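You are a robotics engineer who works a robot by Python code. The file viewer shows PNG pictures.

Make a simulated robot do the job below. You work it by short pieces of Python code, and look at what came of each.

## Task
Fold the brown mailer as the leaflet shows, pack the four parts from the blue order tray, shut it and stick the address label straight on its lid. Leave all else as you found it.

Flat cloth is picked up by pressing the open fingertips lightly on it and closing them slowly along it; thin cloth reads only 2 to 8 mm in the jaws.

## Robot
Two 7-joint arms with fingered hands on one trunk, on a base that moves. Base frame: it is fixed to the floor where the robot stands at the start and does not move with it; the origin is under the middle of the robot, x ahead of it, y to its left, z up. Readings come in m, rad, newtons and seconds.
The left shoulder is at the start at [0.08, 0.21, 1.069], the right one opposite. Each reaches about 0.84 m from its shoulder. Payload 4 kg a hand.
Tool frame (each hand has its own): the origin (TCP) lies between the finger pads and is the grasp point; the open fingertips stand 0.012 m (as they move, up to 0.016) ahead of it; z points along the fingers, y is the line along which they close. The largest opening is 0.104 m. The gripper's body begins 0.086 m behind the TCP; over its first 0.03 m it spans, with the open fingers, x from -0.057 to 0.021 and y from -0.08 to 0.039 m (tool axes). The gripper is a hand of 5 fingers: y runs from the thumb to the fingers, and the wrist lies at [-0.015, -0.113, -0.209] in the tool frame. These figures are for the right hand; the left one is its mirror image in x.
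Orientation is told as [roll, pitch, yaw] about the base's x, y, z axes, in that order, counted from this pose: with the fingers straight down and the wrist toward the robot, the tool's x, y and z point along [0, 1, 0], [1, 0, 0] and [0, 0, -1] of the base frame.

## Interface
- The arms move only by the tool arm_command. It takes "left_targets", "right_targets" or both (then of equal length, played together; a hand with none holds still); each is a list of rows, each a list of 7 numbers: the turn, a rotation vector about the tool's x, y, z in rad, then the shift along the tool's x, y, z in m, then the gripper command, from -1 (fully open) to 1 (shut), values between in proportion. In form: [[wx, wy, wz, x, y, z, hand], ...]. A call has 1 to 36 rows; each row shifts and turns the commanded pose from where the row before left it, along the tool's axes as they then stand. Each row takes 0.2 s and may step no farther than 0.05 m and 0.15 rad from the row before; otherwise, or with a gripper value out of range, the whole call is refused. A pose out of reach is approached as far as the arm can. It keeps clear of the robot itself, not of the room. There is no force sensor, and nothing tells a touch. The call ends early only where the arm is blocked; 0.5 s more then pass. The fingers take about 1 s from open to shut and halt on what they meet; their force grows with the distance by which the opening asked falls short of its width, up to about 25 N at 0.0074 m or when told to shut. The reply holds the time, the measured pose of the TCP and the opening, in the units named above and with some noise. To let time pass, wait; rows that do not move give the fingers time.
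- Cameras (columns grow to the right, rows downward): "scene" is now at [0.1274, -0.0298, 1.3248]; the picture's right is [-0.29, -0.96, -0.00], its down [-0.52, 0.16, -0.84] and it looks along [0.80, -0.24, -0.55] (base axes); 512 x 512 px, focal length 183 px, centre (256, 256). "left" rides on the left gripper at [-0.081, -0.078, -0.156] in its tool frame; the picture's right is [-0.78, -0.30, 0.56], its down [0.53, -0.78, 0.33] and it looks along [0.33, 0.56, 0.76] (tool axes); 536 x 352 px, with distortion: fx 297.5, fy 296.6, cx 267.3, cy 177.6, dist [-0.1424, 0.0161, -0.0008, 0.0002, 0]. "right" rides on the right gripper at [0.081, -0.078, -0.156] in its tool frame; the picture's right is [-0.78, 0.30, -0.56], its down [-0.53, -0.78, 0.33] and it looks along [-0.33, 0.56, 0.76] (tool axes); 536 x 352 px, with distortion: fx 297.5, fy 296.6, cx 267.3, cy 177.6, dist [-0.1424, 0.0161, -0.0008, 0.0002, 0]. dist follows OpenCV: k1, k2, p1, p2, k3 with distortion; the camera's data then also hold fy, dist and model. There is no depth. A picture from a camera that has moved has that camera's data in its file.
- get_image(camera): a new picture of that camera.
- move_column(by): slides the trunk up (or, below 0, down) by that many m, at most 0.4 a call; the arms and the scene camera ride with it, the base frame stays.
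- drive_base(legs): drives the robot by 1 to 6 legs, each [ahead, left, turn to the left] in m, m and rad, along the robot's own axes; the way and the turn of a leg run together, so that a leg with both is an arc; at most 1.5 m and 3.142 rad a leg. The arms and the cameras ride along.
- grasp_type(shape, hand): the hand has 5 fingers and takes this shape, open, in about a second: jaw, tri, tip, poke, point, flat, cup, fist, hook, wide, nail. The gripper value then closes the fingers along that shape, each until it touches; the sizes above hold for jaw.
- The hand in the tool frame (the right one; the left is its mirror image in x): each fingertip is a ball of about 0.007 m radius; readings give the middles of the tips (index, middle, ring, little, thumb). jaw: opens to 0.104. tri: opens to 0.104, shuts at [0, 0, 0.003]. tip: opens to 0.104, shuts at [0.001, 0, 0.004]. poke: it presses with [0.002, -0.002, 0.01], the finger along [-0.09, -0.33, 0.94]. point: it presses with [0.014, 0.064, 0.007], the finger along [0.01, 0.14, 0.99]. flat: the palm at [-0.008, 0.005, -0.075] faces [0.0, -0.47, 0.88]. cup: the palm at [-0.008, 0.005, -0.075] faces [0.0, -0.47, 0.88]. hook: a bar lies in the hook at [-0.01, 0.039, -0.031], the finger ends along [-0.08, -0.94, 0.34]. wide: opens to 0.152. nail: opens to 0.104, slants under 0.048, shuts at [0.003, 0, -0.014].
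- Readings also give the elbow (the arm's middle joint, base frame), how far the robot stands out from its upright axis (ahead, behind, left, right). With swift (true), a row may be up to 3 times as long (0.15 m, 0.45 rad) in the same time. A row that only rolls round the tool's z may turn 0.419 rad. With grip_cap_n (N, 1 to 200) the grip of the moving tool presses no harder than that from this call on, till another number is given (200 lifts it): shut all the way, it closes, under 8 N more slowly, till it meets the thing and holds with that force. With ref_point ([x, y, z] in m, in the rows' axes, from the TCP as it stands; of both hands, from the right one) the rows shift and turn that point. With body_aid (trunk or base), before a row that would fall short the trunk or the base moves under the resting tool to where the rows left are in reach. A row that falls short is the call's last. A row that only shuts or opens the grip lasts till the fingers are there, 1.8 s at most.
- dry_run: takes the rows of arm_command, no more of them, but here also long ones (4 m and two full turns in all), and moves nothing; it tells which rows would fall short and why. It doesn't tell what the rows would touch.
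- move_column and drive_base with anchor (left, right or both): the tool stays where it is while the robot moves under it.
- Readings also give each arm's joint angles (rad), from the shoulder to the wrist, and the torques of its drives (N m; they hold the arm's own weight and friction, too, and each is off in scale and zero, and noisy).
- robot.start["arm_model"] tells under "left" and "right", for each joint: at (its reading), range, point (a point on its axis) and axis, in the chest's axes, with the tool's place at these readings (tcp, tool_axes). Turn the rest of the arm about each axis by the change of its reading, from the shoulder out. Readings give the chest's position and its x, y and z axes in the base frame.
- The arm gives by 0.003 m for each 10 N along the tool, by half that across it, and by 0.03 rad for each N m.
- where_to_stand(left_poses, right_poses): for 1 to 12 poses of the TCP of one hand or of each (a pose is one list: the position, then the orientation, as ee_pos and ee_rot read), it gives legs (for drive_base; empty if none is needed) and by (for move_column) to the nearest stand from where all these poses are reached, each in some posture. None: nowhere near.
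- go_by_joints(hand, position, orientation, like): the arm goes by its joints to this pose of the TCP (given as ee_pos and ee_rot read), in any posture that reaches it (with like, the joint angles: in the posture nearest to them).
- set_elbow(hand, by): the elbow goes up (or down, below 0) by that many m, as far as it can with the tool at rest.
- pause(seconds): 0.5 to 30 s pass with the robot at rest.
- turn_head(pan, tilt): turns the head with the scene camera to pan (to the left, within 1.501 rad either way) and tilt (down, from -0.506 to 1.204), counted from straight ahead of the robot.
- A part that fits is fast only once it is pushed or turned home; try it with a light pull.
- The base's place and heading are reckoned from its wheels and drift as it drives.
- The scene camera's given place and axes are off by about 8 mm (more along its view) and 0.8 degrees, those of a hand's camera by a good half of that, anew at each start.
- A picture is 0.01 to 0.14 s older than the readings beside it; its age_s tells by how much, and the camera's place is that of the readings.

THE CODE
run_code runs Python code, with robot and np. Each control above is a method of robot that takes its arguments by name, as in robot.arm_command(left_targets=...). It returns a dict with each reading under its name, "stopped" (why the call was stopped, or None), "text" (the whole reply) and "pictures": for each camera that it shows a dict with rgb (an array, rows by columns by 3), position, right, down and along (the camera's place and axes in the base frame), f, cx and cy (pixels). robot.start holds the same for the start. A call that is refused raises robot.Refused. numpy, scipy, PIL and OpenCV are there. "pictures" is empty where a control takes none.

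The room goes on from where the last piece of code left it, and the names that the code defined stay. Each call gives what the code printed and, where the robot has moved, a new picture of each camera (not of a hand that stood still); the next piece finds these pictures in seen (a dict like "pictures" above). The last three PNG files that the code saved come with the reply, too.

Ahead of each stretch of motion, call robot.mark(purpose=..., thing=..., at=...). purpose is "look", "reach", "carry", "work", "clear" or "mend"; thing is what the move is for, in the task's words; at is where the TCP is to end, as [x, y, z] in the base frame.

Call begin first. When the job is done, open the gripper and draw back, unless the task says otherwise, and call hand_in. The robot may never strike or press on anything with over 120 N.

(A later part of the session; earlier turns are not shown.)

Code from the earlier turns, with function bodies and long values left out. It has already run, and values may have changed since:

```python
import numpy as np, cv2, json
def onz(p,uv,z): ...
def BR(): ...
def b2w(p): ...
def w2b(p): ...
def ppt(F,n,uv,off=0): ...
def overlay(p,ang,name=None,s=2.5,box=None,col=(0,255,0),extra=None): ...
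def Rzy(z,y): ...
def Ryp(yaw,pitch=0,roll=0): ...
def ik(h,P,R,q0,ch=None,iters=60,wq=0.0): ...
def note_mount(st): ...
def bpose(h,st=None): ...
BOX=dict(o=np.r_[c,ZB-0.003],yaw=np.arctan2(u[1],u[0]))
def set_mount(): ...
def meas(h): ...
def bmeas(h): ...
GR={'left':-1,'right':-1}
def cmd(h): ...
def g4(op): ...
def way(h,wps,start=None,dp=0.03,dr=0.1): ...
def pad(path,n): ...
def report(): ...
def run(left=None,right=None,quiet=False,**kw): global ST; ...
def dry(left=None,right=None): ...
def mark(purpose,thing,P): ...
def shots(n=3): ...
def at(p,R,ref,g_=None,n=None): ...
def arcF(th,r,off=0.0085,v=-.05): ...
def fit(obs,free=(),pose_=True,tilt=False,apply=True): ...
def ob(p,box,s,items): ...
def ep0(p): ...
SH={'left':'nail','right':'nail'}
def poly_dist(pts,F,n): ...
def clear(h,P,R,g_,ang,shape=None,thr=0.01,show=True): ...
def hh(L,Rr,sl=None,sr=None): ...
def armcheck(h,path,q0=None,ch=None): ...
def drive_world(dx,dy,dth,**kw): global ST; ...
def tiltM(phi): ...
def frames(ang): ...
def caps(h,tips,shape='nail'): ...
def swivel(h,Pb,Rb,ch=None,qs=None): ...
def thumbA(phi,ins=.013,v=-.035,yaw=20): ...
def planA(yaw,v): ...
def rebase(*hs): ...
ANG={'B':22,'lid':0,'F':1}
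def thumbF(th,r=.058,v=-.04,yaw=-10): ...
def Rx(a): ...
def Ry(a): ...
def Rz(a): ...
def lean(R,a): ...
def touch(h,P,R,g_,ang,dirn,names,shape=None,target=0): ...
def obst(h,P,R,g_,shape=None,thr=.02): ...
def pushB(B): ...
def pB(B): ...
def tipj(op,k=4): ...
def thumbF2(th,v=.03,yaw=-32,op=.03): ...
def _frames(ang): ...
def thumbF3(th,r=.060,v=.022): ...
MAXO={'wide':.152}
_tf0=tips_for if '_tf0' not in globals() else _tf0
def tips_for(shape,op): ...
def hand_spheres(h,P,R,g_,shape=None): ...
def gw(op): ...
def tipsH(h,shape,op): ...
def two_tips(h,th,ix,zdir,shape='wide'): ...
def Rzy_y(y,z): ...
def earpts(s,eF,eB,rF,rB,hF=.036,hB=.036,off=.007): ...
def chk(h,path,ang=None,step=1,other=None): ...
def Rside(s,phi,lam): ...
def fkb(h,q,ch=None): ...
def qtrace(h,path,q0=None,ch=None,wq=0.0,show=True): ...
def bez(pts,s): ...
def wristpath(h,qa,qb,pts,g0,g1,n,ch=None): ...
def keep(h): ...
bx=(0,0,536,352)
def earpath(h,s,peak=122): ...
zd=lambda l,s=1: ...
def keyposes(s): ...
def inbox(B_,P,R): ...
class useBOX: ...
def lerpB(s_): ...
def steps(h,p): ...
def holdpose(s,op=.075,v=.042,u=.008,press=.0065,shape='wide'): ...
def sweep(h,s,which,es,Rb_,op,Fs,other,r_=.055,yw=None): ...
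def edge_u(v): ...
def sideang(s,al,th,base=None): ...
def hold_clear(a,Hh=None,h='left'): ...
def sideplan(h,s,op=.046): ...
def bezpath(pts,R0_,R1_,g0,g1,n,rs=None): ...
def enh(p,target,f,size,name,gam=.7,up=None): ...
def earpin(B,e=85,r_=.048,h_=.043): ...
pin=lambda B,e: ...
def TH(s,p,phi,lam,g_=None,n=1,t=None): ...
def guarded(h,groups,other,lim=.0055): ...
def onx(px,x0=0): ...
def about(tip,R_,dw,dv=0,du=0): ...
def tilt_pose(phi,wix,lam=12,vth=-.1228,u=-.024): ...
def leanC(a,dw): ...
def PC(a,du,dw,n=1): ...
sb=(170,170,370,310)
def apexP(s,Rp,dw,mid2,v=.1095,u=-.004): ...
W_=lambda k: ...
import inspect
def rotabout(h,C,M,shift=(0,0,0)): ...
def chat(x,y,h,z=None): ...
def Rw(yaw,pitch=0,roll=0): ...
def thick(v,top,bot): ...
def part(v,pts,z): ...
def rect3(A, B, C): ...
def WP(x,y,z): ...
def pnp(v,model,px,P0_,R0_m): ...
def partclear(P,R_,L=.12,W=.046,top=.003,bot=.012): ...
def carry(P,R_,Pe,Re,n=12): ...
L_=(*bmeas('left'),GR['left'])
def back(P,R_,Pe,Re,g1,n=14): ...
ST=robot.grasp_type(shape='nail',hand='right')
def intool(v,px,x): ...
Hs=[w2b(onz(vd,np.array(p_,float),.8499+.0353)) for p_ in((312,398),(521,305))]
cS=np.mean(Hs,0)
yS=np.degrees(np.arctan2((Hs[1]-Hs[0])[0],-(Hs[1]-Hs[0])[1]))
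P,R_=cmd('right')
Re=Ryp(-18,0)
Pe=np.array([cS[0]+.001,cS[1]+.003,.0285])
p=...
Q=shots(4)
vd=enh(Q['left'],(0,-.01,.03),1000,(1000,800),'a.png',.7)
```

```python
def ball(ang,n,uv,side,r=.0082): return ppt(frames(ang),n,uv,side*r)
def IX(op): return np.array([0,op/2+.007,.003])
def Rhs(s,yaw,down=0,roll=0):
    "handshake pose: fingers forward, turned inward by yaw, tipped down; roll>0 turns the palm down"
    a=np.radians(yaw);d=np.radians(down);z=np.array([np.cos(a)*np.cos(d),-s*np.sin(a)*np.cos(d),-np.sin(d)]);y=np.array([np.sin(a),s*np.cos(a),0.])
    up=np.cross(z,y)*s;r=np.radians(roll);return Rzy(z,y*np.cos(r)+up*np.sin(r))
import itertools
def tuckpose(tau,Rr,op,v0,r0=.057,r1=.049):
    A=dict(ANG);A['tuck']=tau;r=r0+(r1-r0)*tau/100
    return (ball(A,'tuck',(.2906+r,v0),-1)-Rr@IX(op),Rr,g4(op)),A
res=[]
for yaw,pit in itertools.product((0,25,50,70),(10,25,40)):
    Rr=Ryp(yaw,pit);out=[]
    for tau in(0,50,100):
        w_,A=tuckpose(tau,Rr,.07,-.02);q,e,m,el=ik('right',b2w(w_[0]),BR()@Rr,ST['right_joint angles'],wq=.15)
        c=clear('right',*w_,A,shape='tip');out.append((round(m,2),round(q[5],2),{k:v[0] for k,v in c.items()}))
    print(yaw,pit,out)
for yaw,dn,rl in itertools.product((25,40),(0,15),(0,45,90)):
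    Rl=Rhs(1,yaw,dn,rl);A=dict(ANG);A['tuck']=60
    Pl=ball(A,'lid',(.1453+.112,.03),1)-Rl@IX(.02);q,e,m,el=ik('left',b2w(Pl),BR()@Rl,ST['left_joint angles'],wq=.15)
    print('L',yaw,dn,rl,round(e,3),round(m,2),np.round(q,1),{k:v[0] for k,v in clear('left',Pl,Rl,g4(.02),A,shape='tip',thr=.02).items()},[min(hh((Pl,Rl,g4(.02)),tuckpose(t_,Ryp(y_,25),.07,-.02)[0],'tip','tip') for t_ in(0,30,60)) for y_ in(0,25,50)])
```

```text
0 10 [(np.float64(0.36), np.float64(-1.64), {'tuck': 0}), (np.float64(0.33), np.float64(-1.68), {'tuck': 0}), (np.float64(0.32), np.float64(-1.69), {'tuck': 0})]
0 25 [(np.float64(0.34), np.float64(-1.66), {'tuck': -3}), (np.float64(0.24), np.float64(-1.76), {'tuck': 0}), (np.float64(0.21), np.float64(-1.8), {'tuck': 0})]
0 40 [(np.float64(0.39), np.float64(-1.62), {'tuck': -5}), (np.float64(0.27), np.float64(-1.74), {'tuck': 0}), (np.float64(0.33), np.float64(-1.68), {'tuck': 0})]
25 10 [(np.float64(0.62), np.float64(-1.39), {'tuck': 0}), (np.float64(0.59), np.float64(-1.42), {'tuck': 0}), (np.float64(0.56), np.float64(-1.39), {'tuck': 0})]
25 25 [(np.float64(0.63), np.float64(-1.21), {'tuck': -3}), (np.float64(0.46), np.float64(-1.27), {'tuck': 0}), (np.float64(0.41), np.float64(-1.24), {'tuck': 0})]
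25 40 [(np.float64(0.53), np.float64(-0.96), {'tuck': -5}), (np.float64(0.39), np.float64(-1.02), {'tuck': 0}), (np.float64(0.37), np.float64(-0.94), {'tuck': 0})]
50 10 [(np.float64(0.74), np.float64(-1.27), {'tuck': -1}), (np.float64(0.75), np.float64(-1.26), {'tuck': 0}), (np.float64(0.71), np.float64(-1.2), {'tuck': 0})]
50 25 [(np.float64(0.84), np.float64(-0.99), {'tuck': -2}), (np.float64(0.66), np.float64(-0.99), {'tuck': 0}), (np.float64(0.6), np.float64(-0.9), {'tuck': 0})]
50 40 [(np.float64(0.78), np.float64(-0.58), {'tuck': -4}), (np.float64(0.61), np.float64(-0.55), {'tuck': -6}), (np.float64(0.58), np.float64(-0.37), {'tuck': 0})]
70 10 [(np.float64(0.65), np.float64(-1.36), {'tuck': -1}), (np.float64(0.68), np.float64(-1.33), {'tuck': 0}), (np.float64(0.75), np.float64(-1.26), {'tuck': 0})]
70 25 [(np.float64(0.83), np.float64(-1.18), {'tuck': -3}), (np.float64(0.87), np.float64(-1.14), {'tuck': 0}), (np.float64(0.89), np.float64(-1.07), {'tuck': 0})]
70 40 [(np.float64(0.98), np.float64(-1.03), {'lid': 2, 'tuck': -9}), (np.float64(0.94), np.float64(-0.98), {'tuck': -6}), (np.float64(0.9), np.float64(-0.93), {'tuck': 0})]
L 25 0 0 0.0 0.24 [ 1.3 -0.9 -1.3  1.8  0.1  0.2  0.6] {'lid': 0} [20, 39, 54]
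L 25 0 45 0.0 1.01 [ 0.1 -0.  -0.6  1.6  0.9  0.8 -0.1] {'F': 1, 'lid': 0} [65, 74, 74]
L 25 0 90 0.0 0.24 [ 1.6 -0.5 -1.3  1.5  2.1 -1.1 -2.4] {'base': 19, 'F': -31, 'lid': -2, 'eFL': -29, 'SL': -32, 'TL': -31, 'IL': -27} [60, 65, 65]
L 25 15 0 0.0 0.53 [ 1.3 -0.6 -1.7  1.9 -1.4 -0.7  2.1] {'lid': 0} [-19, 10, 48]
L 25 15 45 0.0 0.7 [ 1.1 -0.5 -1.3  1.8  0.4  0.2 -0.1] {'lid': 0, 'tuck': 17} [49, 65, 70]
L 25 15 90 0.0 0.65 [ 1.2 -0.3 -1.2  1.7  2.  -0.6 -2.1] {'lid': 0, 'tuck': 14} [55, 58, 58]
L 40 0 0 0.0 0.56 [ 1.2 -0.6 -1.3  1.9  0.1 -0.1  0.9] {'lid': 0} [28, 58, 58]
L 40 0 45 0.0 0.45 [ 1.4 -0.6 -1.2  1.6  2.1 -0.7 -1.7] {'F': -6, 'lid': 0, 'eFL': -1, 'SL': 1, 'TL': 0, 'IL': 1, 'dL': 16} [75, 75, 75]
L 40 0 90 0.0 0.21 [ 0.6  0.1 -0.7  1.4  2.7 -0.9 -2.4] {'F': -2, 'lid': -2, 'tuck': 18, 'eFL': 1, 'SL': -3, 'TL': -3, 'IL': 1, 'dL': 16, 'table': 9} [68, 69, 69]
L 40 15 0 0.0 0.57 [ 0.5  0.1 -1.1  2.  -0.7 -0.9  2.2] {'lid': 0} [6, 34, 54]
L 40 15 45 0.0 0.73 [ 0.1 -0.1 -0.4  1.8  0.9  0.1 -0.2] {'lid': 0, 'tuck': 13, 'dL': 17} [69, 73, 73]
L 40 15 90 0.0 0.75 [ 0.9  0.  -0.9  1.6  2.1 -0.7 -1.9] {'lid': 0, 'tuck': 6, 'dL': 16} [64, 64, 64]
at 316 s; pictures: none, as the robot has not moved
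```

```python
def flappose(s,th,al,Rh,op,sl=.103,r0=.054,r1=.045):
    A=dict(ANG);A.update(tuck=62,dL=th,dR=th,lid=al+90-ANG['B']);r=r0+(r1-r0)*min(th,100)/100
    return (ball(A,'dL' if s>0 else 'dR',(.1453+sl,s*(.1044+r)),-1)-Rh@IX(op),Rh,g4(op)),A
TRJ=[(0,-3),(30,0),(60,0),(97,0),(97,25),(97,50)]
for yaw,dn,rl in itertools.product((60,75,90),(20,35,50),(-20,0,20)):
    Rl=Rhs(1,yaw,dn,rl);q=np.array([1.,.6,-1,1.7,0,-1.2,.8]);M=[];Cs={}
    for th,al in TRJ:
        w_,A=flappose(1,th,al,Rl,.064);q,e,m,el=ik('left',b2w(w_[0]),BR()@Rl,q,wq=.15);M.append((m if e<1e-3 else -1,q[5]))
        for k,v in clear('left',*w_,A,shape='tip').items(): Cs[k]=min(Cs.get(k,99),v[0])
    M=np.array(M);print(yaw,dn,rl,round(M[:,0].min(),2),np.round([M[:,1].min(),M[:,1].max()],2),np.round(q,1),Cs)
```

```text
60 20 -20 0.2 [-1.28 -0.94] [ 0.6 -0.5 -0.4  2.3  0.5 -0.9  0.9] {'dL': -2, 'tuck': -2}
60 20 0 0.29 [-1.02 -0.74] [ 0.5 -0.6 -0.2  2.2  1.  -0.7  0.1] {'dL': -2}
60 20 20 0.44 [-0.95 -0.85] [ 0.7 -0.6 -0.2  2.   1.4 -0.9 -0.6] {'dL': -2}
60 35 -20 0.19 [-1.6  -1.22] [ 0.8 -0.4 -0.8  2.4 -0.  -1.2  1.1] {'dL': -2, 'tuck': -6}
60 35 0 0.2 [-1.25 -0.89] [ 0.6 -0.6 -0.5  2.3  0.4 -0.9  0.5] {'dL': -2}
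60 35 20 0.29 [-1.09 -0.89] [ 0.7 -0.6 -0.3  2.2  1.  -0.9 -0.3] {'dL': -2}
60 50 -20 0.22 [-1.78 -1.7 ] [ 1.   0.6 -1.7  2.3  0.1 -1.7  2. ] {'dL': -2, 'tuck': -9}
60 50 0 0.19 [-1.58 -1.18] [ 0.8 -0.4 -0.9  2.4 -0.1 -1.2  0.6] {'dL': -1}
60 50 20 0.2 [-1.31 -1.04] [ 0.7 -0.5 -0.5  2.3  0.4 -1.   0. ] {'dL': -1}
75 20 -20 0.31 [-1.4 -1.3] [ 0.8 -0.3 -0.4  2.2  0.8 -1.3  0.6] {'dL': 0, 'tuck': 4}
75 20 0 0.41 [-1.25 -1.12] [ 0.7 -0.4 -0.2  2.1  1.1 -1.2  0.1] {'dL': 0}
75 20 20 0.57 [-1.27 -1.05] [ 0.8 -0.3 -0.2  1.9  1.4 -1.3 -0.5] {'dL': 0}
75 35 -20 0.25 [-1.51 -1.45] [ 1.  -0.3 -0.8  2.3  0.4 -1.4  0.7] {'dL': 0, 'tuck': 1}
75 35 0 0.29 [-1.36 -1.23] [ 0.8 -0.4 -0.4  2.2  0.8 -1.3  0.2] {'dL': 0}
75 35 20 0.43 [-1.32 -1.11] [ 0.8 -0.3 -0.3  2.1  1.1 -1.3 -0.3] {'dL': 0}
75 50 -20 0.23 [-1.61 -1.39] [ 1.3  0.8 -1.8  2.3  0.4 -1.4  1.8] {'dL': 0, 'tuck': 0}
75 50 0 0.24 [-1.48 -1.38] [ 1.  -0.3 -0.8  2.3  0.3 -1.4  0.3] {'dL': 0}
75 50 20 0.32 [-1.42 -1.21] [ 0.9 -0.3 -0.5  2.2  0.8 -1.4 -0.2] {'dL': 0}
90 20 -20 0.42 [-1.59 -1.38] [ 1.  -0.1 -0.5  2.1  1.  -1.6  0.5] {'dL': 0}
90 20 0 0.49 [-1.52 -1.26] [ 0.9 -0.1 -0.3  1.9  1.2 -1.5  0. ] {'dL': 0}
90 20 20 0.46 [-1.55 -1.23] [ 0.9 -0.1 -0.3  1.7  1.5 -1.5 -0.4] {'dL': 0}
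90 35 -20 0.15 [-1.44 -1.07] [ 1.7  0.7 -1.8  2.2  1.  -1.1  1.1] {'dL': 0}
90 35 0 0.46 [-1.55 -1.3 ] [ 1.  -0.1 -0.5  2.1  1.  -1.5  0.1] {'dL': 0}
90 35 20 0.45 [-1.56 -1.23] [ 1.  -0.1 -0.4  1.9  1.2 -1.6 -0.3] {'dL': 0}
90 50 -20 0.3 [-1.52 -1.18] [ 1.4  0.9 -1.7  2.3  0.8 -1.2  1.5] {'dL': 0, 'tuck': 10}
90 50 0 0.18 [-1.39 -0.96] [ 1.7  0.8 -1.8  2.2  0.9 -1.   0.8] {'dL': 0}
90 50 20 0.43 [-1.58 -1.26] [ 1.1 -0.  -0.7  2.1  1.  -1.6 -0.3] {'dL': 0}
at 316 s; pictures: none, as the robot has not moved
```

```python
rebase('left','right')
Rt_=Ryp(35,12);Rs_=Rhs(1,62,10,0);OPF=.07
K=ppt(frames(ANG),'lid',(.2906,0));print('K',K)
w0,_=tuckpose(0,Rt_,OPF,-.005,.055,.047)
P,R_=cmd('right')
pr=bezpath([P,np.array([-.02,-.05,.27]),w0[0]+[-.02,0,.085],w0[0]+[.012,0,.05],w0[0]+[.008,0,.012]],R_,Rt_,GR['right'],g4(OPF),9)+[(w0[0]+[.003,0,0],Rt_,g4(OPF))]
Ps_=ball(ANG,'lid',(.1453+.108,.035),1)-Rs_@IX(OPF)
P,R_=cmd('left')
pl=bezpath([P,np.array([-.05,.15,.19]),Ps_+[-.04,.03,.005],Ps_+[-.002,0,0]],R_,Rs_,-1,g4(OPF),10)
print(steps('left',pl),steps('right',pr))
for a,b in zip(pl,pr): print(np.round(a[0],3),np.round(b[0],3),clear('left',*a,ANG,shape='tip'),clear('right',*b,ANG,shape='tip'),hh(a,b,'tip','tip'))
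arc=[tuckpose(t_,Rt_,OPF,-.005,.055,.047) for t_ in range(10,101,10)]
for w_,A in arc[:8]: print(A['tuck'],clear('left',*pl[-1],A,shape='tip',thr=.015),hh(pl[-1],w_,'tip','tip'))
dry(left=pl,right=pr+[a for a,_ in arc])
```

```text
K [0.08486175 0.         0.21723337]
(np.float64(0.021), np.float64(0.177)) (np.float64(0.042), np.float64(0.05))
[-0.035  0.159  0.153] [-0.012 -0.051  0.213] {} {} 111
[-0.035  0.148  0.163] [-0.003 -0.047  0.25 ] {} {} 124
[-0.033  0.133  0.172] [ 0.01  -0.042  0.279] {} {} 136
[-0.027  0.116  0.177] [ 0.025 -0.038  0.299] {} {} 144
[-0.02   0.097  0.181] [ 0.04  -0.034  0.31 ] {} {} 149
[-0.011  0.078  0.183] [ 0.053 -0.031  0.312] {} {} 147
[-0.     0.06   0.184] [ 0.063 -0.03   0.306] {} {} 136
[0.011 0.043 0.183] [ 0.069 -0.029  0.294] {} {} 122
[0.022 0.029 0.182] [ 0.07  -0.029  0.278] {} {'tuck': (7, [0, 42, 3])} 103
[0.034 0.018 0.181] [ 0.065 -0.029  0.266] {'lid': (2, [0, 42, 3])} {'tuck': (2, [0, 45, -6])} 80
10 {'lid': (2, [0, 42, 3])} 77
20 {'lid': (2, [0, 42, 3])} 74
30 {'lid': (2, [0, 42, 3])} 71
40 {'lid': (2, [0, 42, 3])} 67
50 {'lid': (2, [0, 42, 3])} 64
60 {'lid': (2, [0, 42, 3])} 60
70 {'lid': (2, [0, 42, 3])} 56
80 {'lid': (2, [0, 42, 3])} 53
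every row is in reach
left
at 316 s; pictures: scene
```

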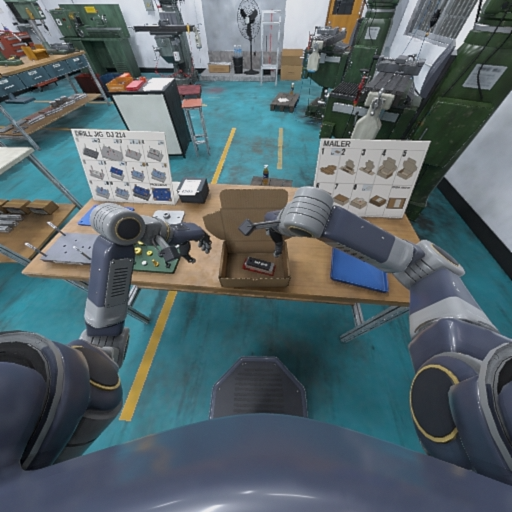

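```python
mark('reach','tuck flap of the mailer',pr[-1][0])
ST=robot.grasp_type(shape='tip',hand='left');SH['left']='tip';GR['left']=-1
P,R_=cmd('left');pl=bezpath([P,np.array([-.05,.15,.19]),Ps_+[-.04,.03,.005],Ps_+[-.002,0,0]],R_,Rs_,-1,g4(OPF),13)
P,R_=cmd('right');pr=bezpath([P,np.array([-.02,-.05,.27]),w0[0]+[-.02,0,.085],w0[0]+[.012,0,.05],w0[0]+[.008,0,.012]],R_,Rt_,GR['right'],g4(OPF),12)+[(w0[0]+[.003,0,0],Rt_,g4(OPF))]
print(steps('left',pl),steps('right',pr))
run(left=pl,right=pr,grip_cap_n=200)
Q=shots(3)
overlay(Q['left'],ANG,'a.png',2);overlay(Q['right'],ANG,'b.png',2)
```

```text
(np.float64(0.016), np.float64(0.136)) (np.float64(0.032), np.float64(0.038))
left tcp [0.0358 0.0181 0.1803] err mm [ 1.8  0.2 -0.7] rot [ 0.1 -0.2 -0. ] gap 0.0731 ix [0.0753 0.0349 0.1798] th [-0.0004 -0.0046  0.1793]
    q [0.75, -0.145, -0.864, 2.04, 0.48, -0.599, 0.902] tq [-0.03, 1.6, -1.09, 5.98, 0.41, 0.98, -0.08] elb [-0.44  0.18  0.07]
right tcp [ 0.0646 -0.0286  0.2689] err mm [-0.5  0.3  3. ] rot [ 0.2  0.3 -0.2] gap 0.0704 ix [ 0.0982 -0.0047  0.2748] th [ 0.0297 -0.0526  0.2587]
    q [0.414, 1.307, -0.993, 1.71, 0.97, -1.388, 0.422] tq [0.14, 11.7, 4.47, 1.02, -0.37, 0.94, 0.09] elb [-0.15 -0.36  0.28]
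at 321 s; pictures: scene, right, left, a.png, b.png
```

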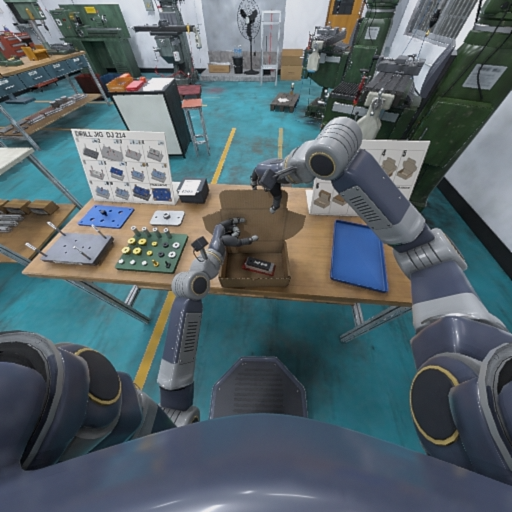

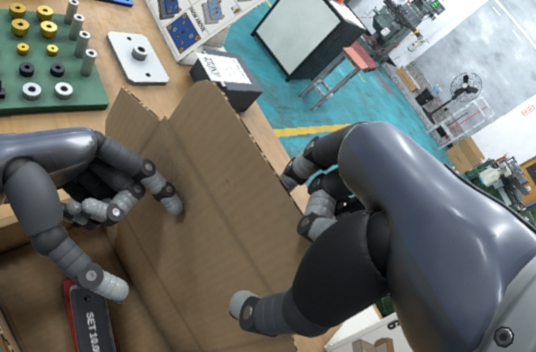

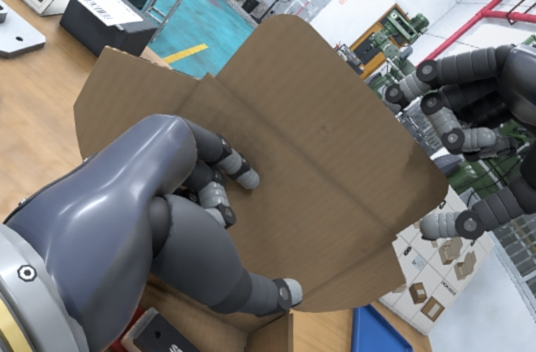

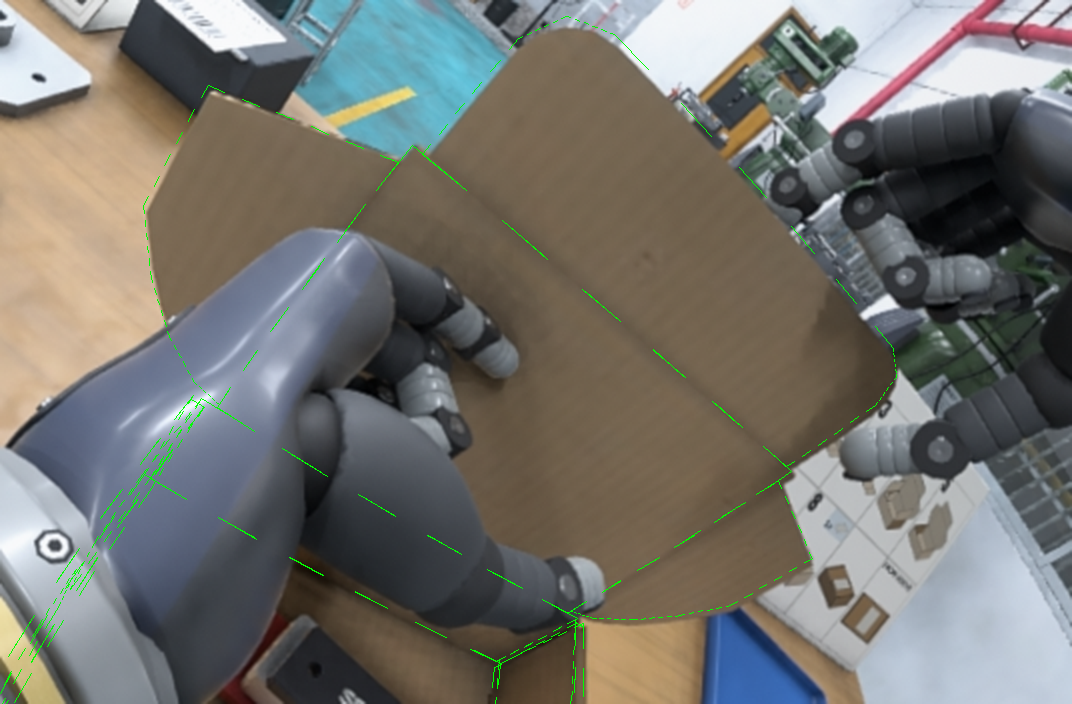

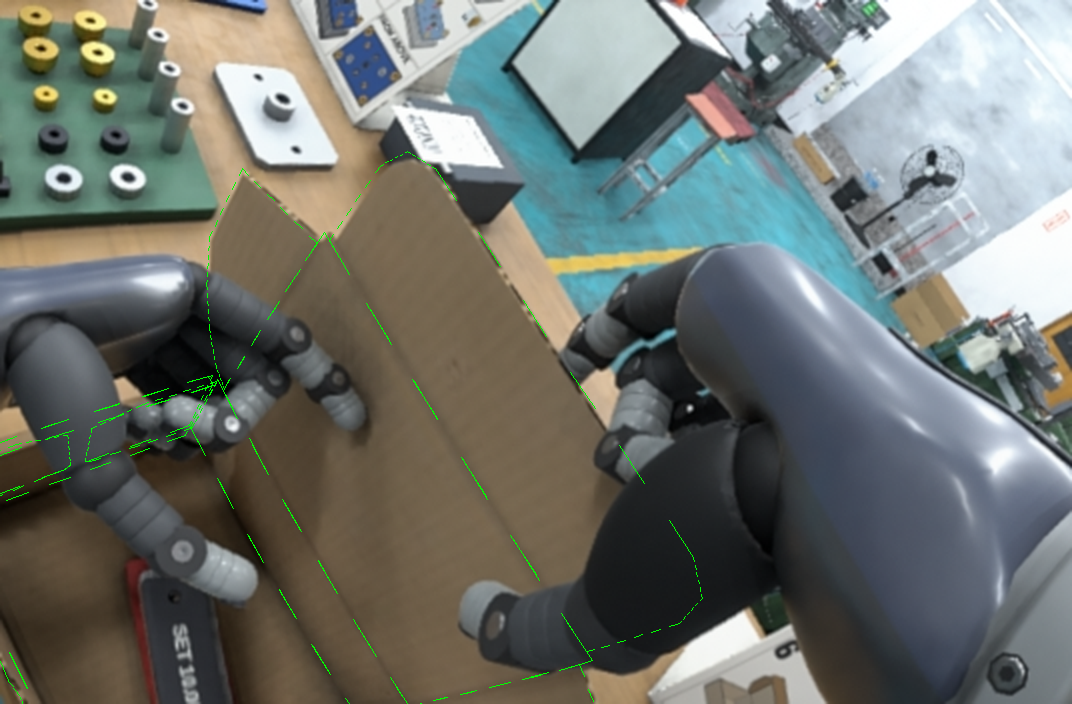

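```python
Qlab1=Q
arc=[tuckpose(t_,Rt_,OPF,-.005,.051,.045) for t_ in range(0,101,10)]
mark('work','tuck flap of the mailer',arc[-1][0][0])
run(right=[a for a,_ in arc[:8]],left=keep('left'))
Q=shots(3);A=arc[7][1]
overlay(Q['left'],A,'a.png',2);overlay(Q['right'],A,'b.png',2)
```

```text
left tcp [0.0328 0.0165 0.1792] err mm [-1.3 -1.4 -1.8] rot [ 0.1  0.2 -0.2] gap 0.07 ix [0.0709 0.0318 0.1791] th [-0.0034 -0.0061  0.1785]
    q [0.752, -0.15, -0.867, 2.044, 0.469, -0.607, 0.915] tq [1.38, 2.5, -0.79, 6.46, 0.15, 1.83, 0.05] elb [-0.44  0.18  0.08]
right tcp [ 0.0095 -0.0275  0.2404] err mm [-1.5  1.4  3. ] rot [ 0.7 -0.2 -0.1] gap 0.0703 ix [ 0.0438 -0.0036  0.2469] th [-0.0252 -0.0514  0.2297]
    q [0.487, 1.208, -1.063, 1.939, 0.885, -1.419, 0.541] tq [-0.67, 8.08, 1.46, 1.14, 0.6, -0.23, -0.06] elb [-0.17 -0.37  0.25]
at 323 s; pictures: scene, right, a.png, b.png
```

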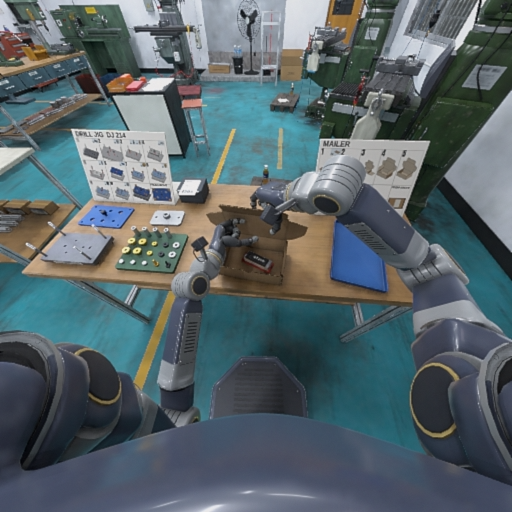

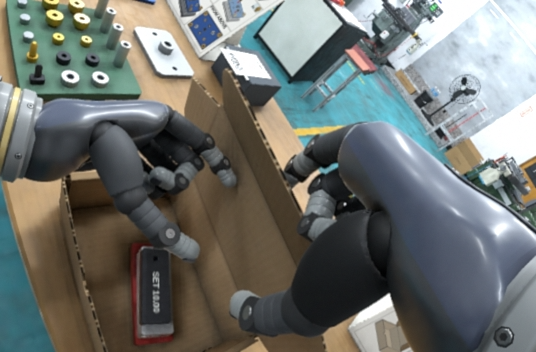

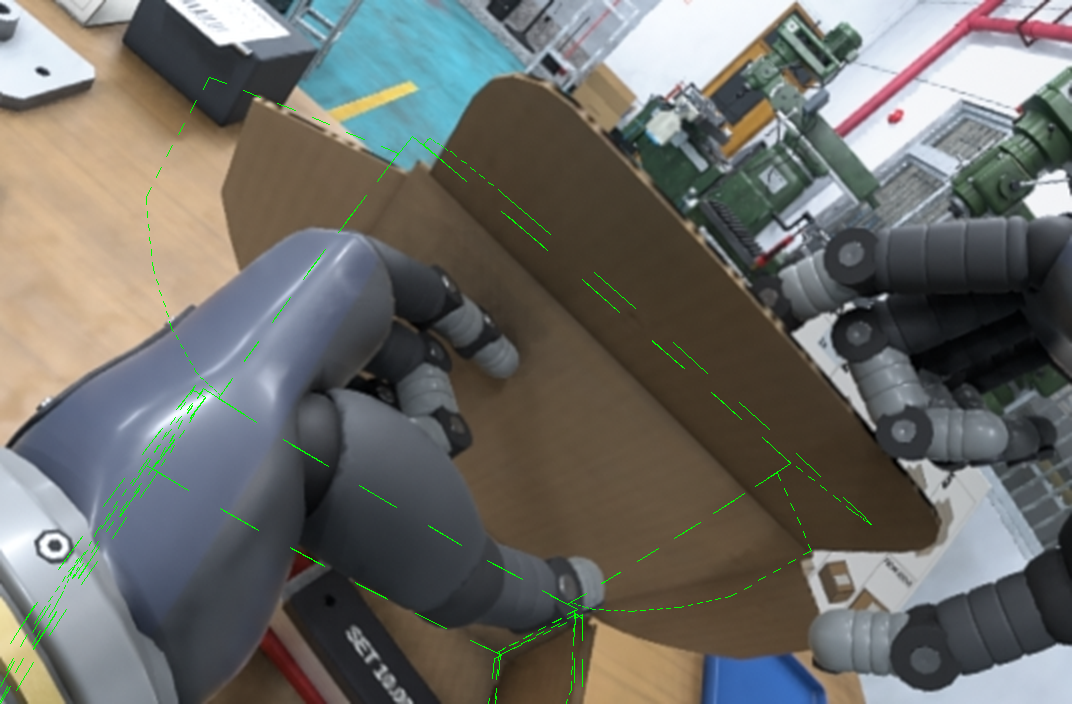

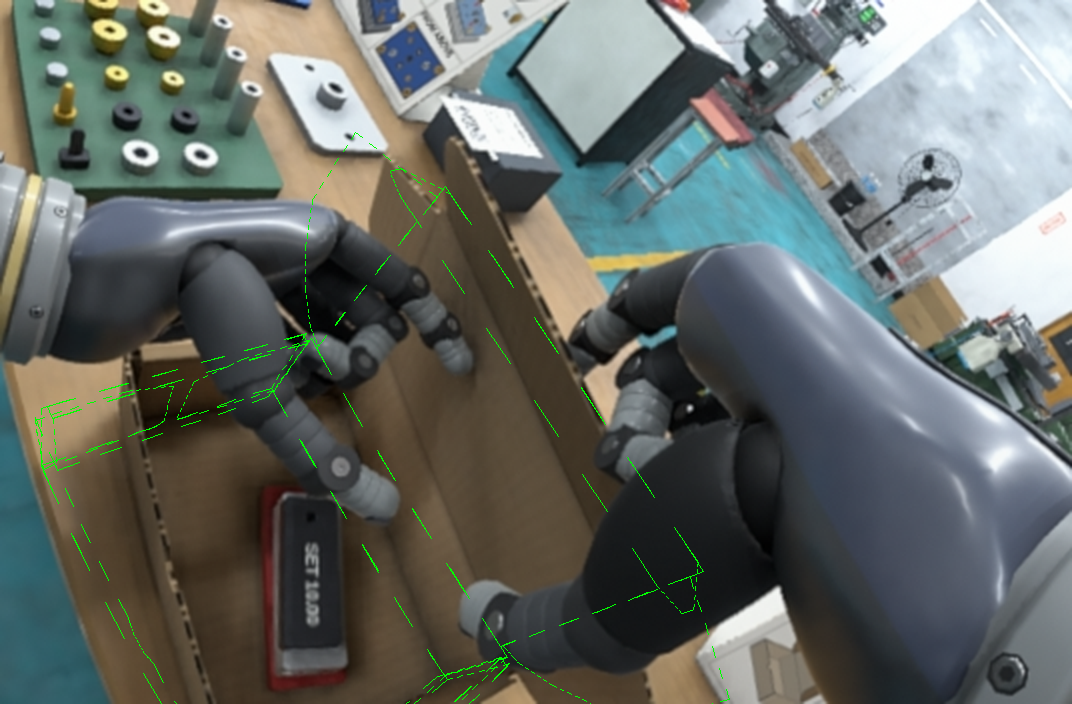

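```python
B_old=dict(BOX);A_old=dict(ANG)
BOX['yaw']-=.2;BOX['o']=BOX['o']+[.02,0,0];ANG.update(lid=12,tuck=30)
obs=ob(Q['left'],bx,2,[((255,98),'dL',(.263,.167)),((222,190),'dL',(.21,.167)),((408,174),'dL',(.283,.1044)),((420,161),'lid',(.2906,.1044)),((592,617),'B',(.1453,-.112)),((720,180),'tuck',((.357,.05),(.357,-.05))),((850,430),'tuck',((.357,.05),(.357,-.05))),((600,360),'lid',((.2906,.05),(.2906,-.05))),((790,535),'lid',((.2906,.05),(.2906,-.05)))][:5]+[((660,190),'tuck',((.355,.05),(.355,-.05))),((850,415),'tuck',((.355,.05),(.355,-.05))),((790,535),'lid',((.2906,.05),(.2906,-.05)))])
obs+=ob(Q['right'],bx,2,[((128,352),'F',(-.146,.112),0),((166,555),'F',((-.146,.05),(-.146,-.05)),0),((205,680),'F',((-.146,.05),(-.146,-.05)),0),((388,155),'dL',(.263,.167)),((545,325),'tuck',((.355,.05),(.355,-.05)),0),((485,205),'tuck',((.355,.05),(.355,-.05)),0)])
overlay(Q['scene'],None,'a.png',5,sb)
fit(obs,('B','lid','tuck'),apply=True);print(BOX)
overlay(Q['left'],ANG,'b.png',2);overlay(Q['right'],ANG,'c.png',2);report()
```

```text
shift mm (box) [3.2 6.1 0. ] dyaw -1.33 tilt [ 0. -0.] {'B': np.float64(88.8), 'lid': np.float64(16.7), 'tuck': np.float64(19.3)} res [ 0.4 -2.3 -0.2 -0.9 -0.7  2.3 -1.5  1.3 -1.2  2.8 -4.9 -0.8 -0.1 -0.9
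  1.9  1.3 -0.1  1.  -1.6  2.6  2.9]
{'o': array([ 0.68423564, -0.25960743,  0.84990399]), 'yaw': np.float64(-0.15867231358380351)}
left tcp [0.0055 0.0141 0.1792] err mm [-0.9 -1.6 -1.8] rot [ 0.   0.2 -0.2] gap 0.07 ix [0.0392 0.0374 0.1791] th [-0.0248 -0.016   0.1785]
    q [0.752, -0.15, -0.867, 2.044, 0.469, -0.607, 0.915] tq [1.38, 2.5, -0.79, 6.46, 0.15, 1.83, 0.05] elb [-0.49  0.07  0.08]
right tcp [-0.0075 -0.034   0.2404] err mm [-1.7  1.   3. ] rot [ 0.7 -0.1 -0.1] gap 0.0703 ix [ 0.0207 -0.0032  0.2469] th [-0.0361 -0.0651  0.2297]
    q [0.487, 1.208, -1.063, 1.939, 0.885, -1.419, 0.541] tq [-0.67, 8.08, 1.46, 1.14, 0.6, -0.23, -0.06] elb [-0.11 -0.41  0.25]
at 323 s; pictures: a.png, b.png, c.png
```

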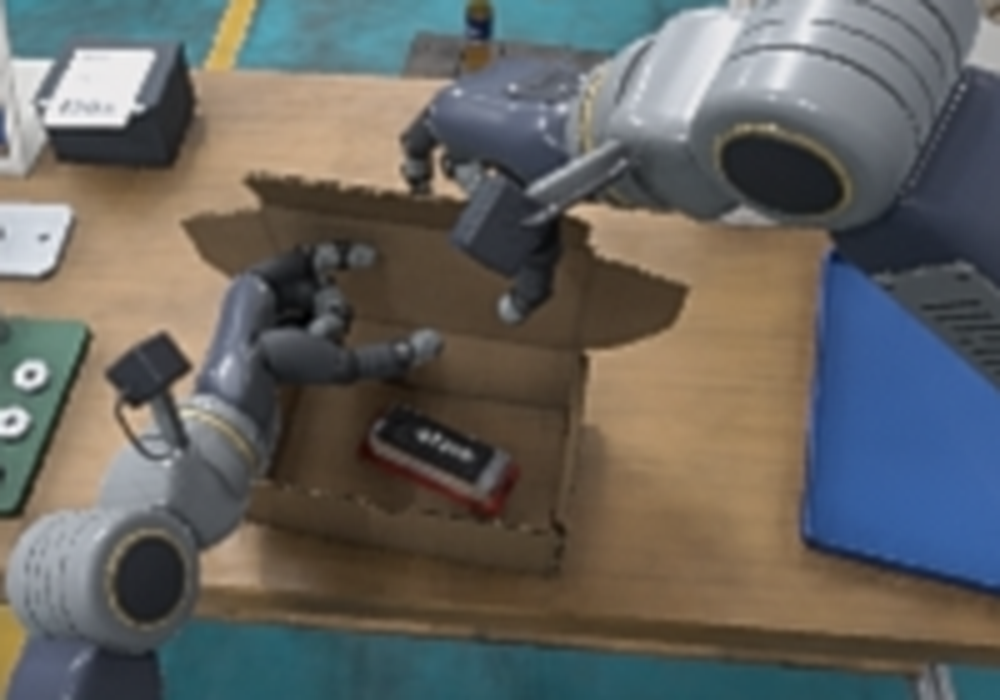

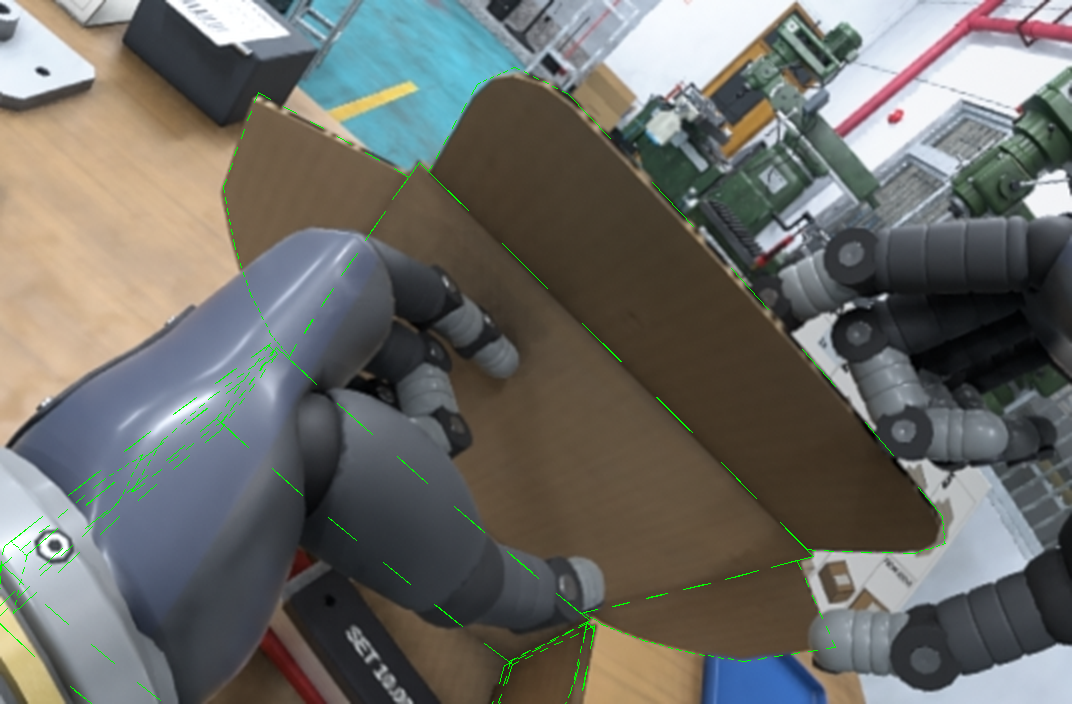

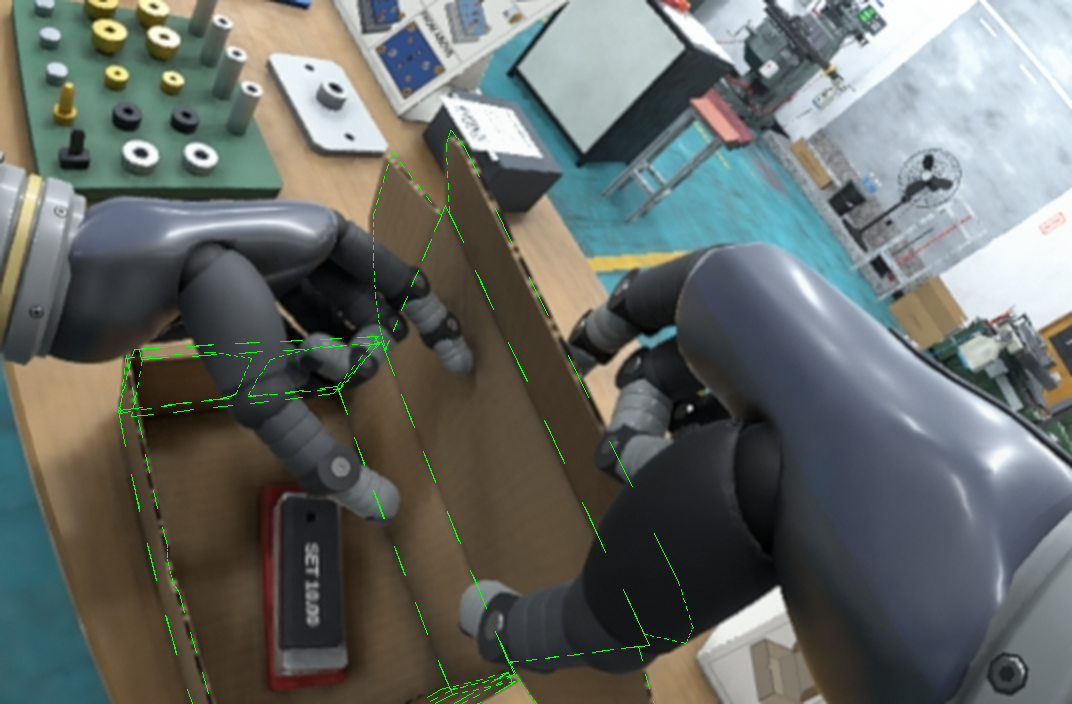

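```python
ANG.update(lid=0,tuck=0)
rebase('left','right')
Rt_=Ryp(42,10)
for dn in(5,0,-6):
    Rs_=Rhs(1,58,dn,0);Ps_=ball(ANG,'lid',(.1453+.132,-.008),1)-Rs_@IX(OPF)
    q,e,m,el=ik('left',b2w(Ps_),BR()@Rs_,ST['left_joint angles'],wq=.15);print(dn,np.round(q,2),round(m,2))
    for t_ in(40,50,60,70,80,90):
        w_,A=tuckpose(t_,Rt_,OPF,0,.053,.048);print('  ',t_,clear('left',Ps_,Rs_,g4(OPF),A,thr=.015),hh((Ps_,Rs_,g4(OPF)),w_))
```

```text
5 [ 0.68  0.13 -0.98  1.91  0.55 -0.52  1.12] 0.66
   40 {'lid': (0, [0, 42, 3]), 'tuck': (7, [0, 44, -2])} 29
   50 {'lid': (0, [0, 42, 3]), 'tuck': (7, [0, 44, -2])} 24
   60 {'lid': (0, [0, 42, 3]), 'tuck': (6, [-1, 48, -16])} 19
   70 {'lid': (0, [0, 42, 3]), 'tuck': (5, [-1, 48, -16])} 14
   80 {'lid': (0, [0, 42, 3]), 'tuck': (-2, [-6, 26, -83])} 10
   90 {'lid': (0, [0, 42, 3]), 'tuck': (-13, [-6, 26, -83])} 8
0 [ 0.67  0.08 -0.95  1.87  0.73 -0.43  0.95] 0.7
   40 {'lid': (0, [0, 42, 3]), 'tuck': (7, [0, 42, 3])} 29
   50 {'lid': (0, [0, 42, 3]), 'tuck': (7, [0, 42, 3])} 25
   60 {'lid': (0, [0, 42, 3]), 'tuck': (7, [0, 42, 3])} 20
   70 {'lid': (0, [0, 42, 3]), 'tuck': (7, [-1, 48, -16])} 15
   80 {'lid': (0, [0, 42, 3]), 'tuck': (5, [-1, 48, -16])} 11
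   90 {'lid': (0, [0, 42, 3]), 'tuck': (-6, [-6, 26, -83])} 8
-6 [ 0.64  0.03 -0.9   1.81  1.05 -0.33  0.66] 0.75
   40 {'lid': (0, [0, 42, 3]), 'tuck': (7, [0, 42, 3])} 30
   50 {'lid': (0, [0, 42, 3]), 'tuck': (7, [0, 42, 3])} 26
   60 {'lid': (0, [0, 42, 3]), 'tuck': (7, [0, 42, 3])} 21
   70 {'lid': (0, [0, 42, 3]), 'tuck': (7, [0, 42, 3])} 17
   80 {'lid': (0, [0, 42, 3]), 'tuck': (6, [0, 42, 3])} 12
   90 {'lid': (0, [0, 42, 3]), 'tuck': (3, [-6, 26, -83])} 9
at 323 s; pictures: none, as the robot has not moved
```

```python
Rs_=Rhs(1,58,2,0);Ps_=ball(ANG,'lid',(.1453+.132,-.008),1)-Rs_@IX(OPF)
w0,_=tuckpose(0,Rt_,OPF,0,.053,.048)
P,R_=cmd('right');pr=bezpath([P,P+[.035,0,.022],w0[0]+[.004,0,0]],R_,Rt_,g4(OPF),g4(OPF),4)
P,R_=cmd('left');pl=[(P,R_,g4(OPF))]*3+bezpath([P,(P+Ps_)/2+[-.006,0,.006],Ps_],R_,Rs_,g4(OPF),g4(OPF),4)
print(steps('left',pl),steps('right',pr))
mark('mend','tuck flap of the mailer',w0[0])
run(left=pl,right=pr)
Q=shots(3)
overlay(Q['left'],ANG,'a.png',2);overlay(Q['right'],ANG,'b.png',2)
```

```text
(np.float64(0.015), np.float64(0.052)) (np.float64(0.02), np.float64(0.027))
left tcp [ 0.0382 -0.0231  0.207 ] err mm [4.8 4.6 2.5] rot [-0.1 -0.2 -0. ] gap 0.0709 ix [ 0.0757 -0.005   0.2071] th [ 0.0037 -0.0483  0.2066]
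    q [0.679, 0.093, -0.946, 1.897, 0.672, -0.471, 1.004] tq [0.81, 3.0, -0.56, 5.96, 0.25, 1.08, -0.11] elb [-0.44  0.12  0.07]
right tcp [ 0.0627 -0.0295  0.2634] err mm [ 1.5 -1.5 -2.5] rot [-0.5  0.3 -0. ] gap 0.0703 ix [ 0.0939 -0.002   0.2671] th [ 0.0308 -0.0579  0.255 ]
    q [0.391, 1.339, -1.011, 1.658, 0.929, -1.429, 0.49] tq [0.22, 11.77, 4.46, 1.68, -0.43, 0.79, 0.1] elb [-0.08 -0.39  0.29]
at 325 s; pictures: scene, right, left, a.png, b.png
```

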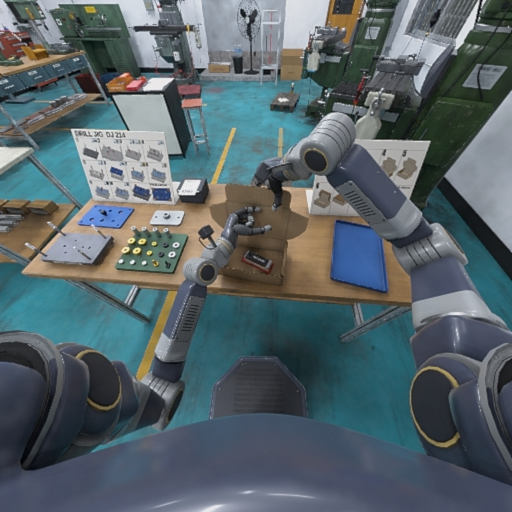

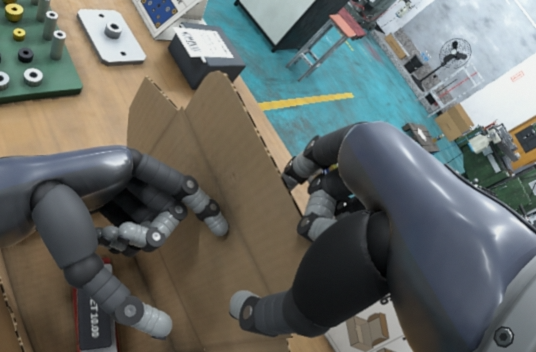

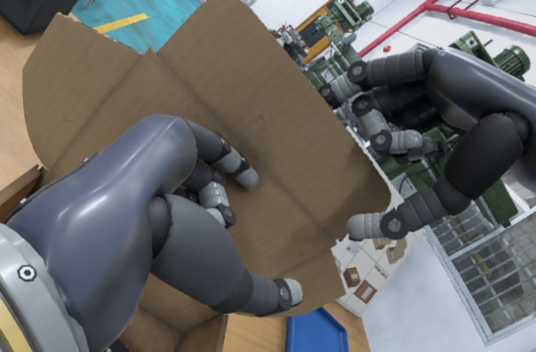

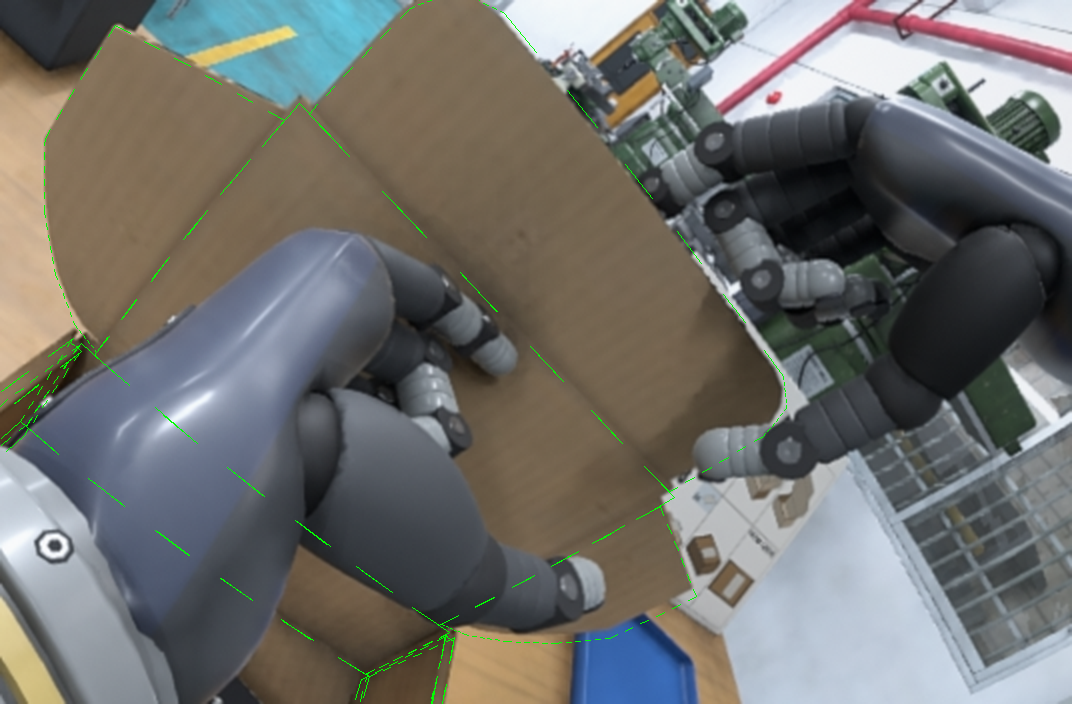

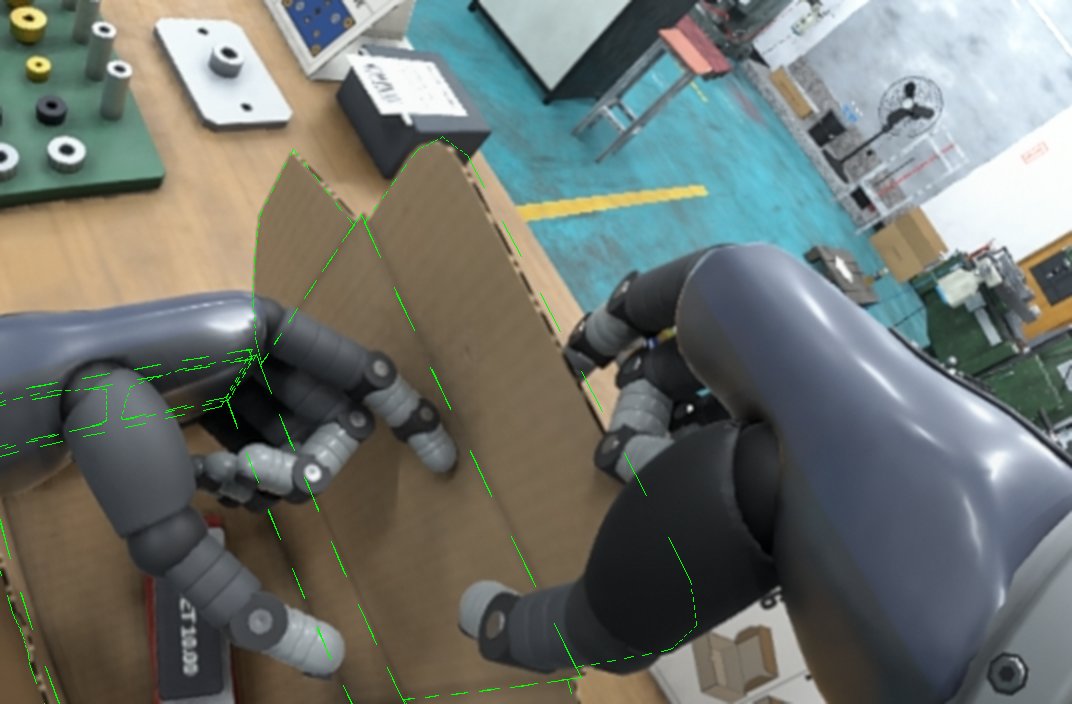

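```python
arc=[tuckpose(t_,Rt_,OPF,0,.055,.047) for t_ in range(0,111,10)]
mark('work','tuck flap of the mailer',arc[-1][0][0])
run(right=[a for a,_ in arc[:8]],left=keep('left'))
Q=shots(3);A=arc[7][1]
overlay(Q['left'],A,'a.png',2);overlay(Q['right'],A,'b.png',2)
```

```text
left tcp [ 0.0343 -0.0252  0.2067] err mm [1.  2.5 2.2] rot [-0.2 -0.1  0.1] gap 0.0701 ix [ 0.0706 -0.0071  0.2064] th [-1.000e-04 -5.050e-02  2.064e-01]
    q [0.679, 0.084, -0.946, 1.904, 0.661, -0.476, 1.009] tq [0.72, 4.07, -0.11, 5.42, 0.16, 1.49, -0.06] elb [-0.45  0.12  0.07]
right tcp [ 0.007  -0.0285  0.2393] err mm [ 2.2 -0.5  0.7] rot [-0.2 -0.2 -0.3] gap 0.0703 ix [ 0.0392 -0.0004  0.2435] th [-0.0249 -0.0567  0.2305]
    q [0.419, 1.265, -1.077, 1.873, 0.841, -1.487, 0.649] tq [-0.83, 8.75, 2.43, 1.91, 0.69, 0.3, -0.08] elb [-0.09 -0.39  0.27]
at 327 s; pictures: scene, right, a.png, b.png
```

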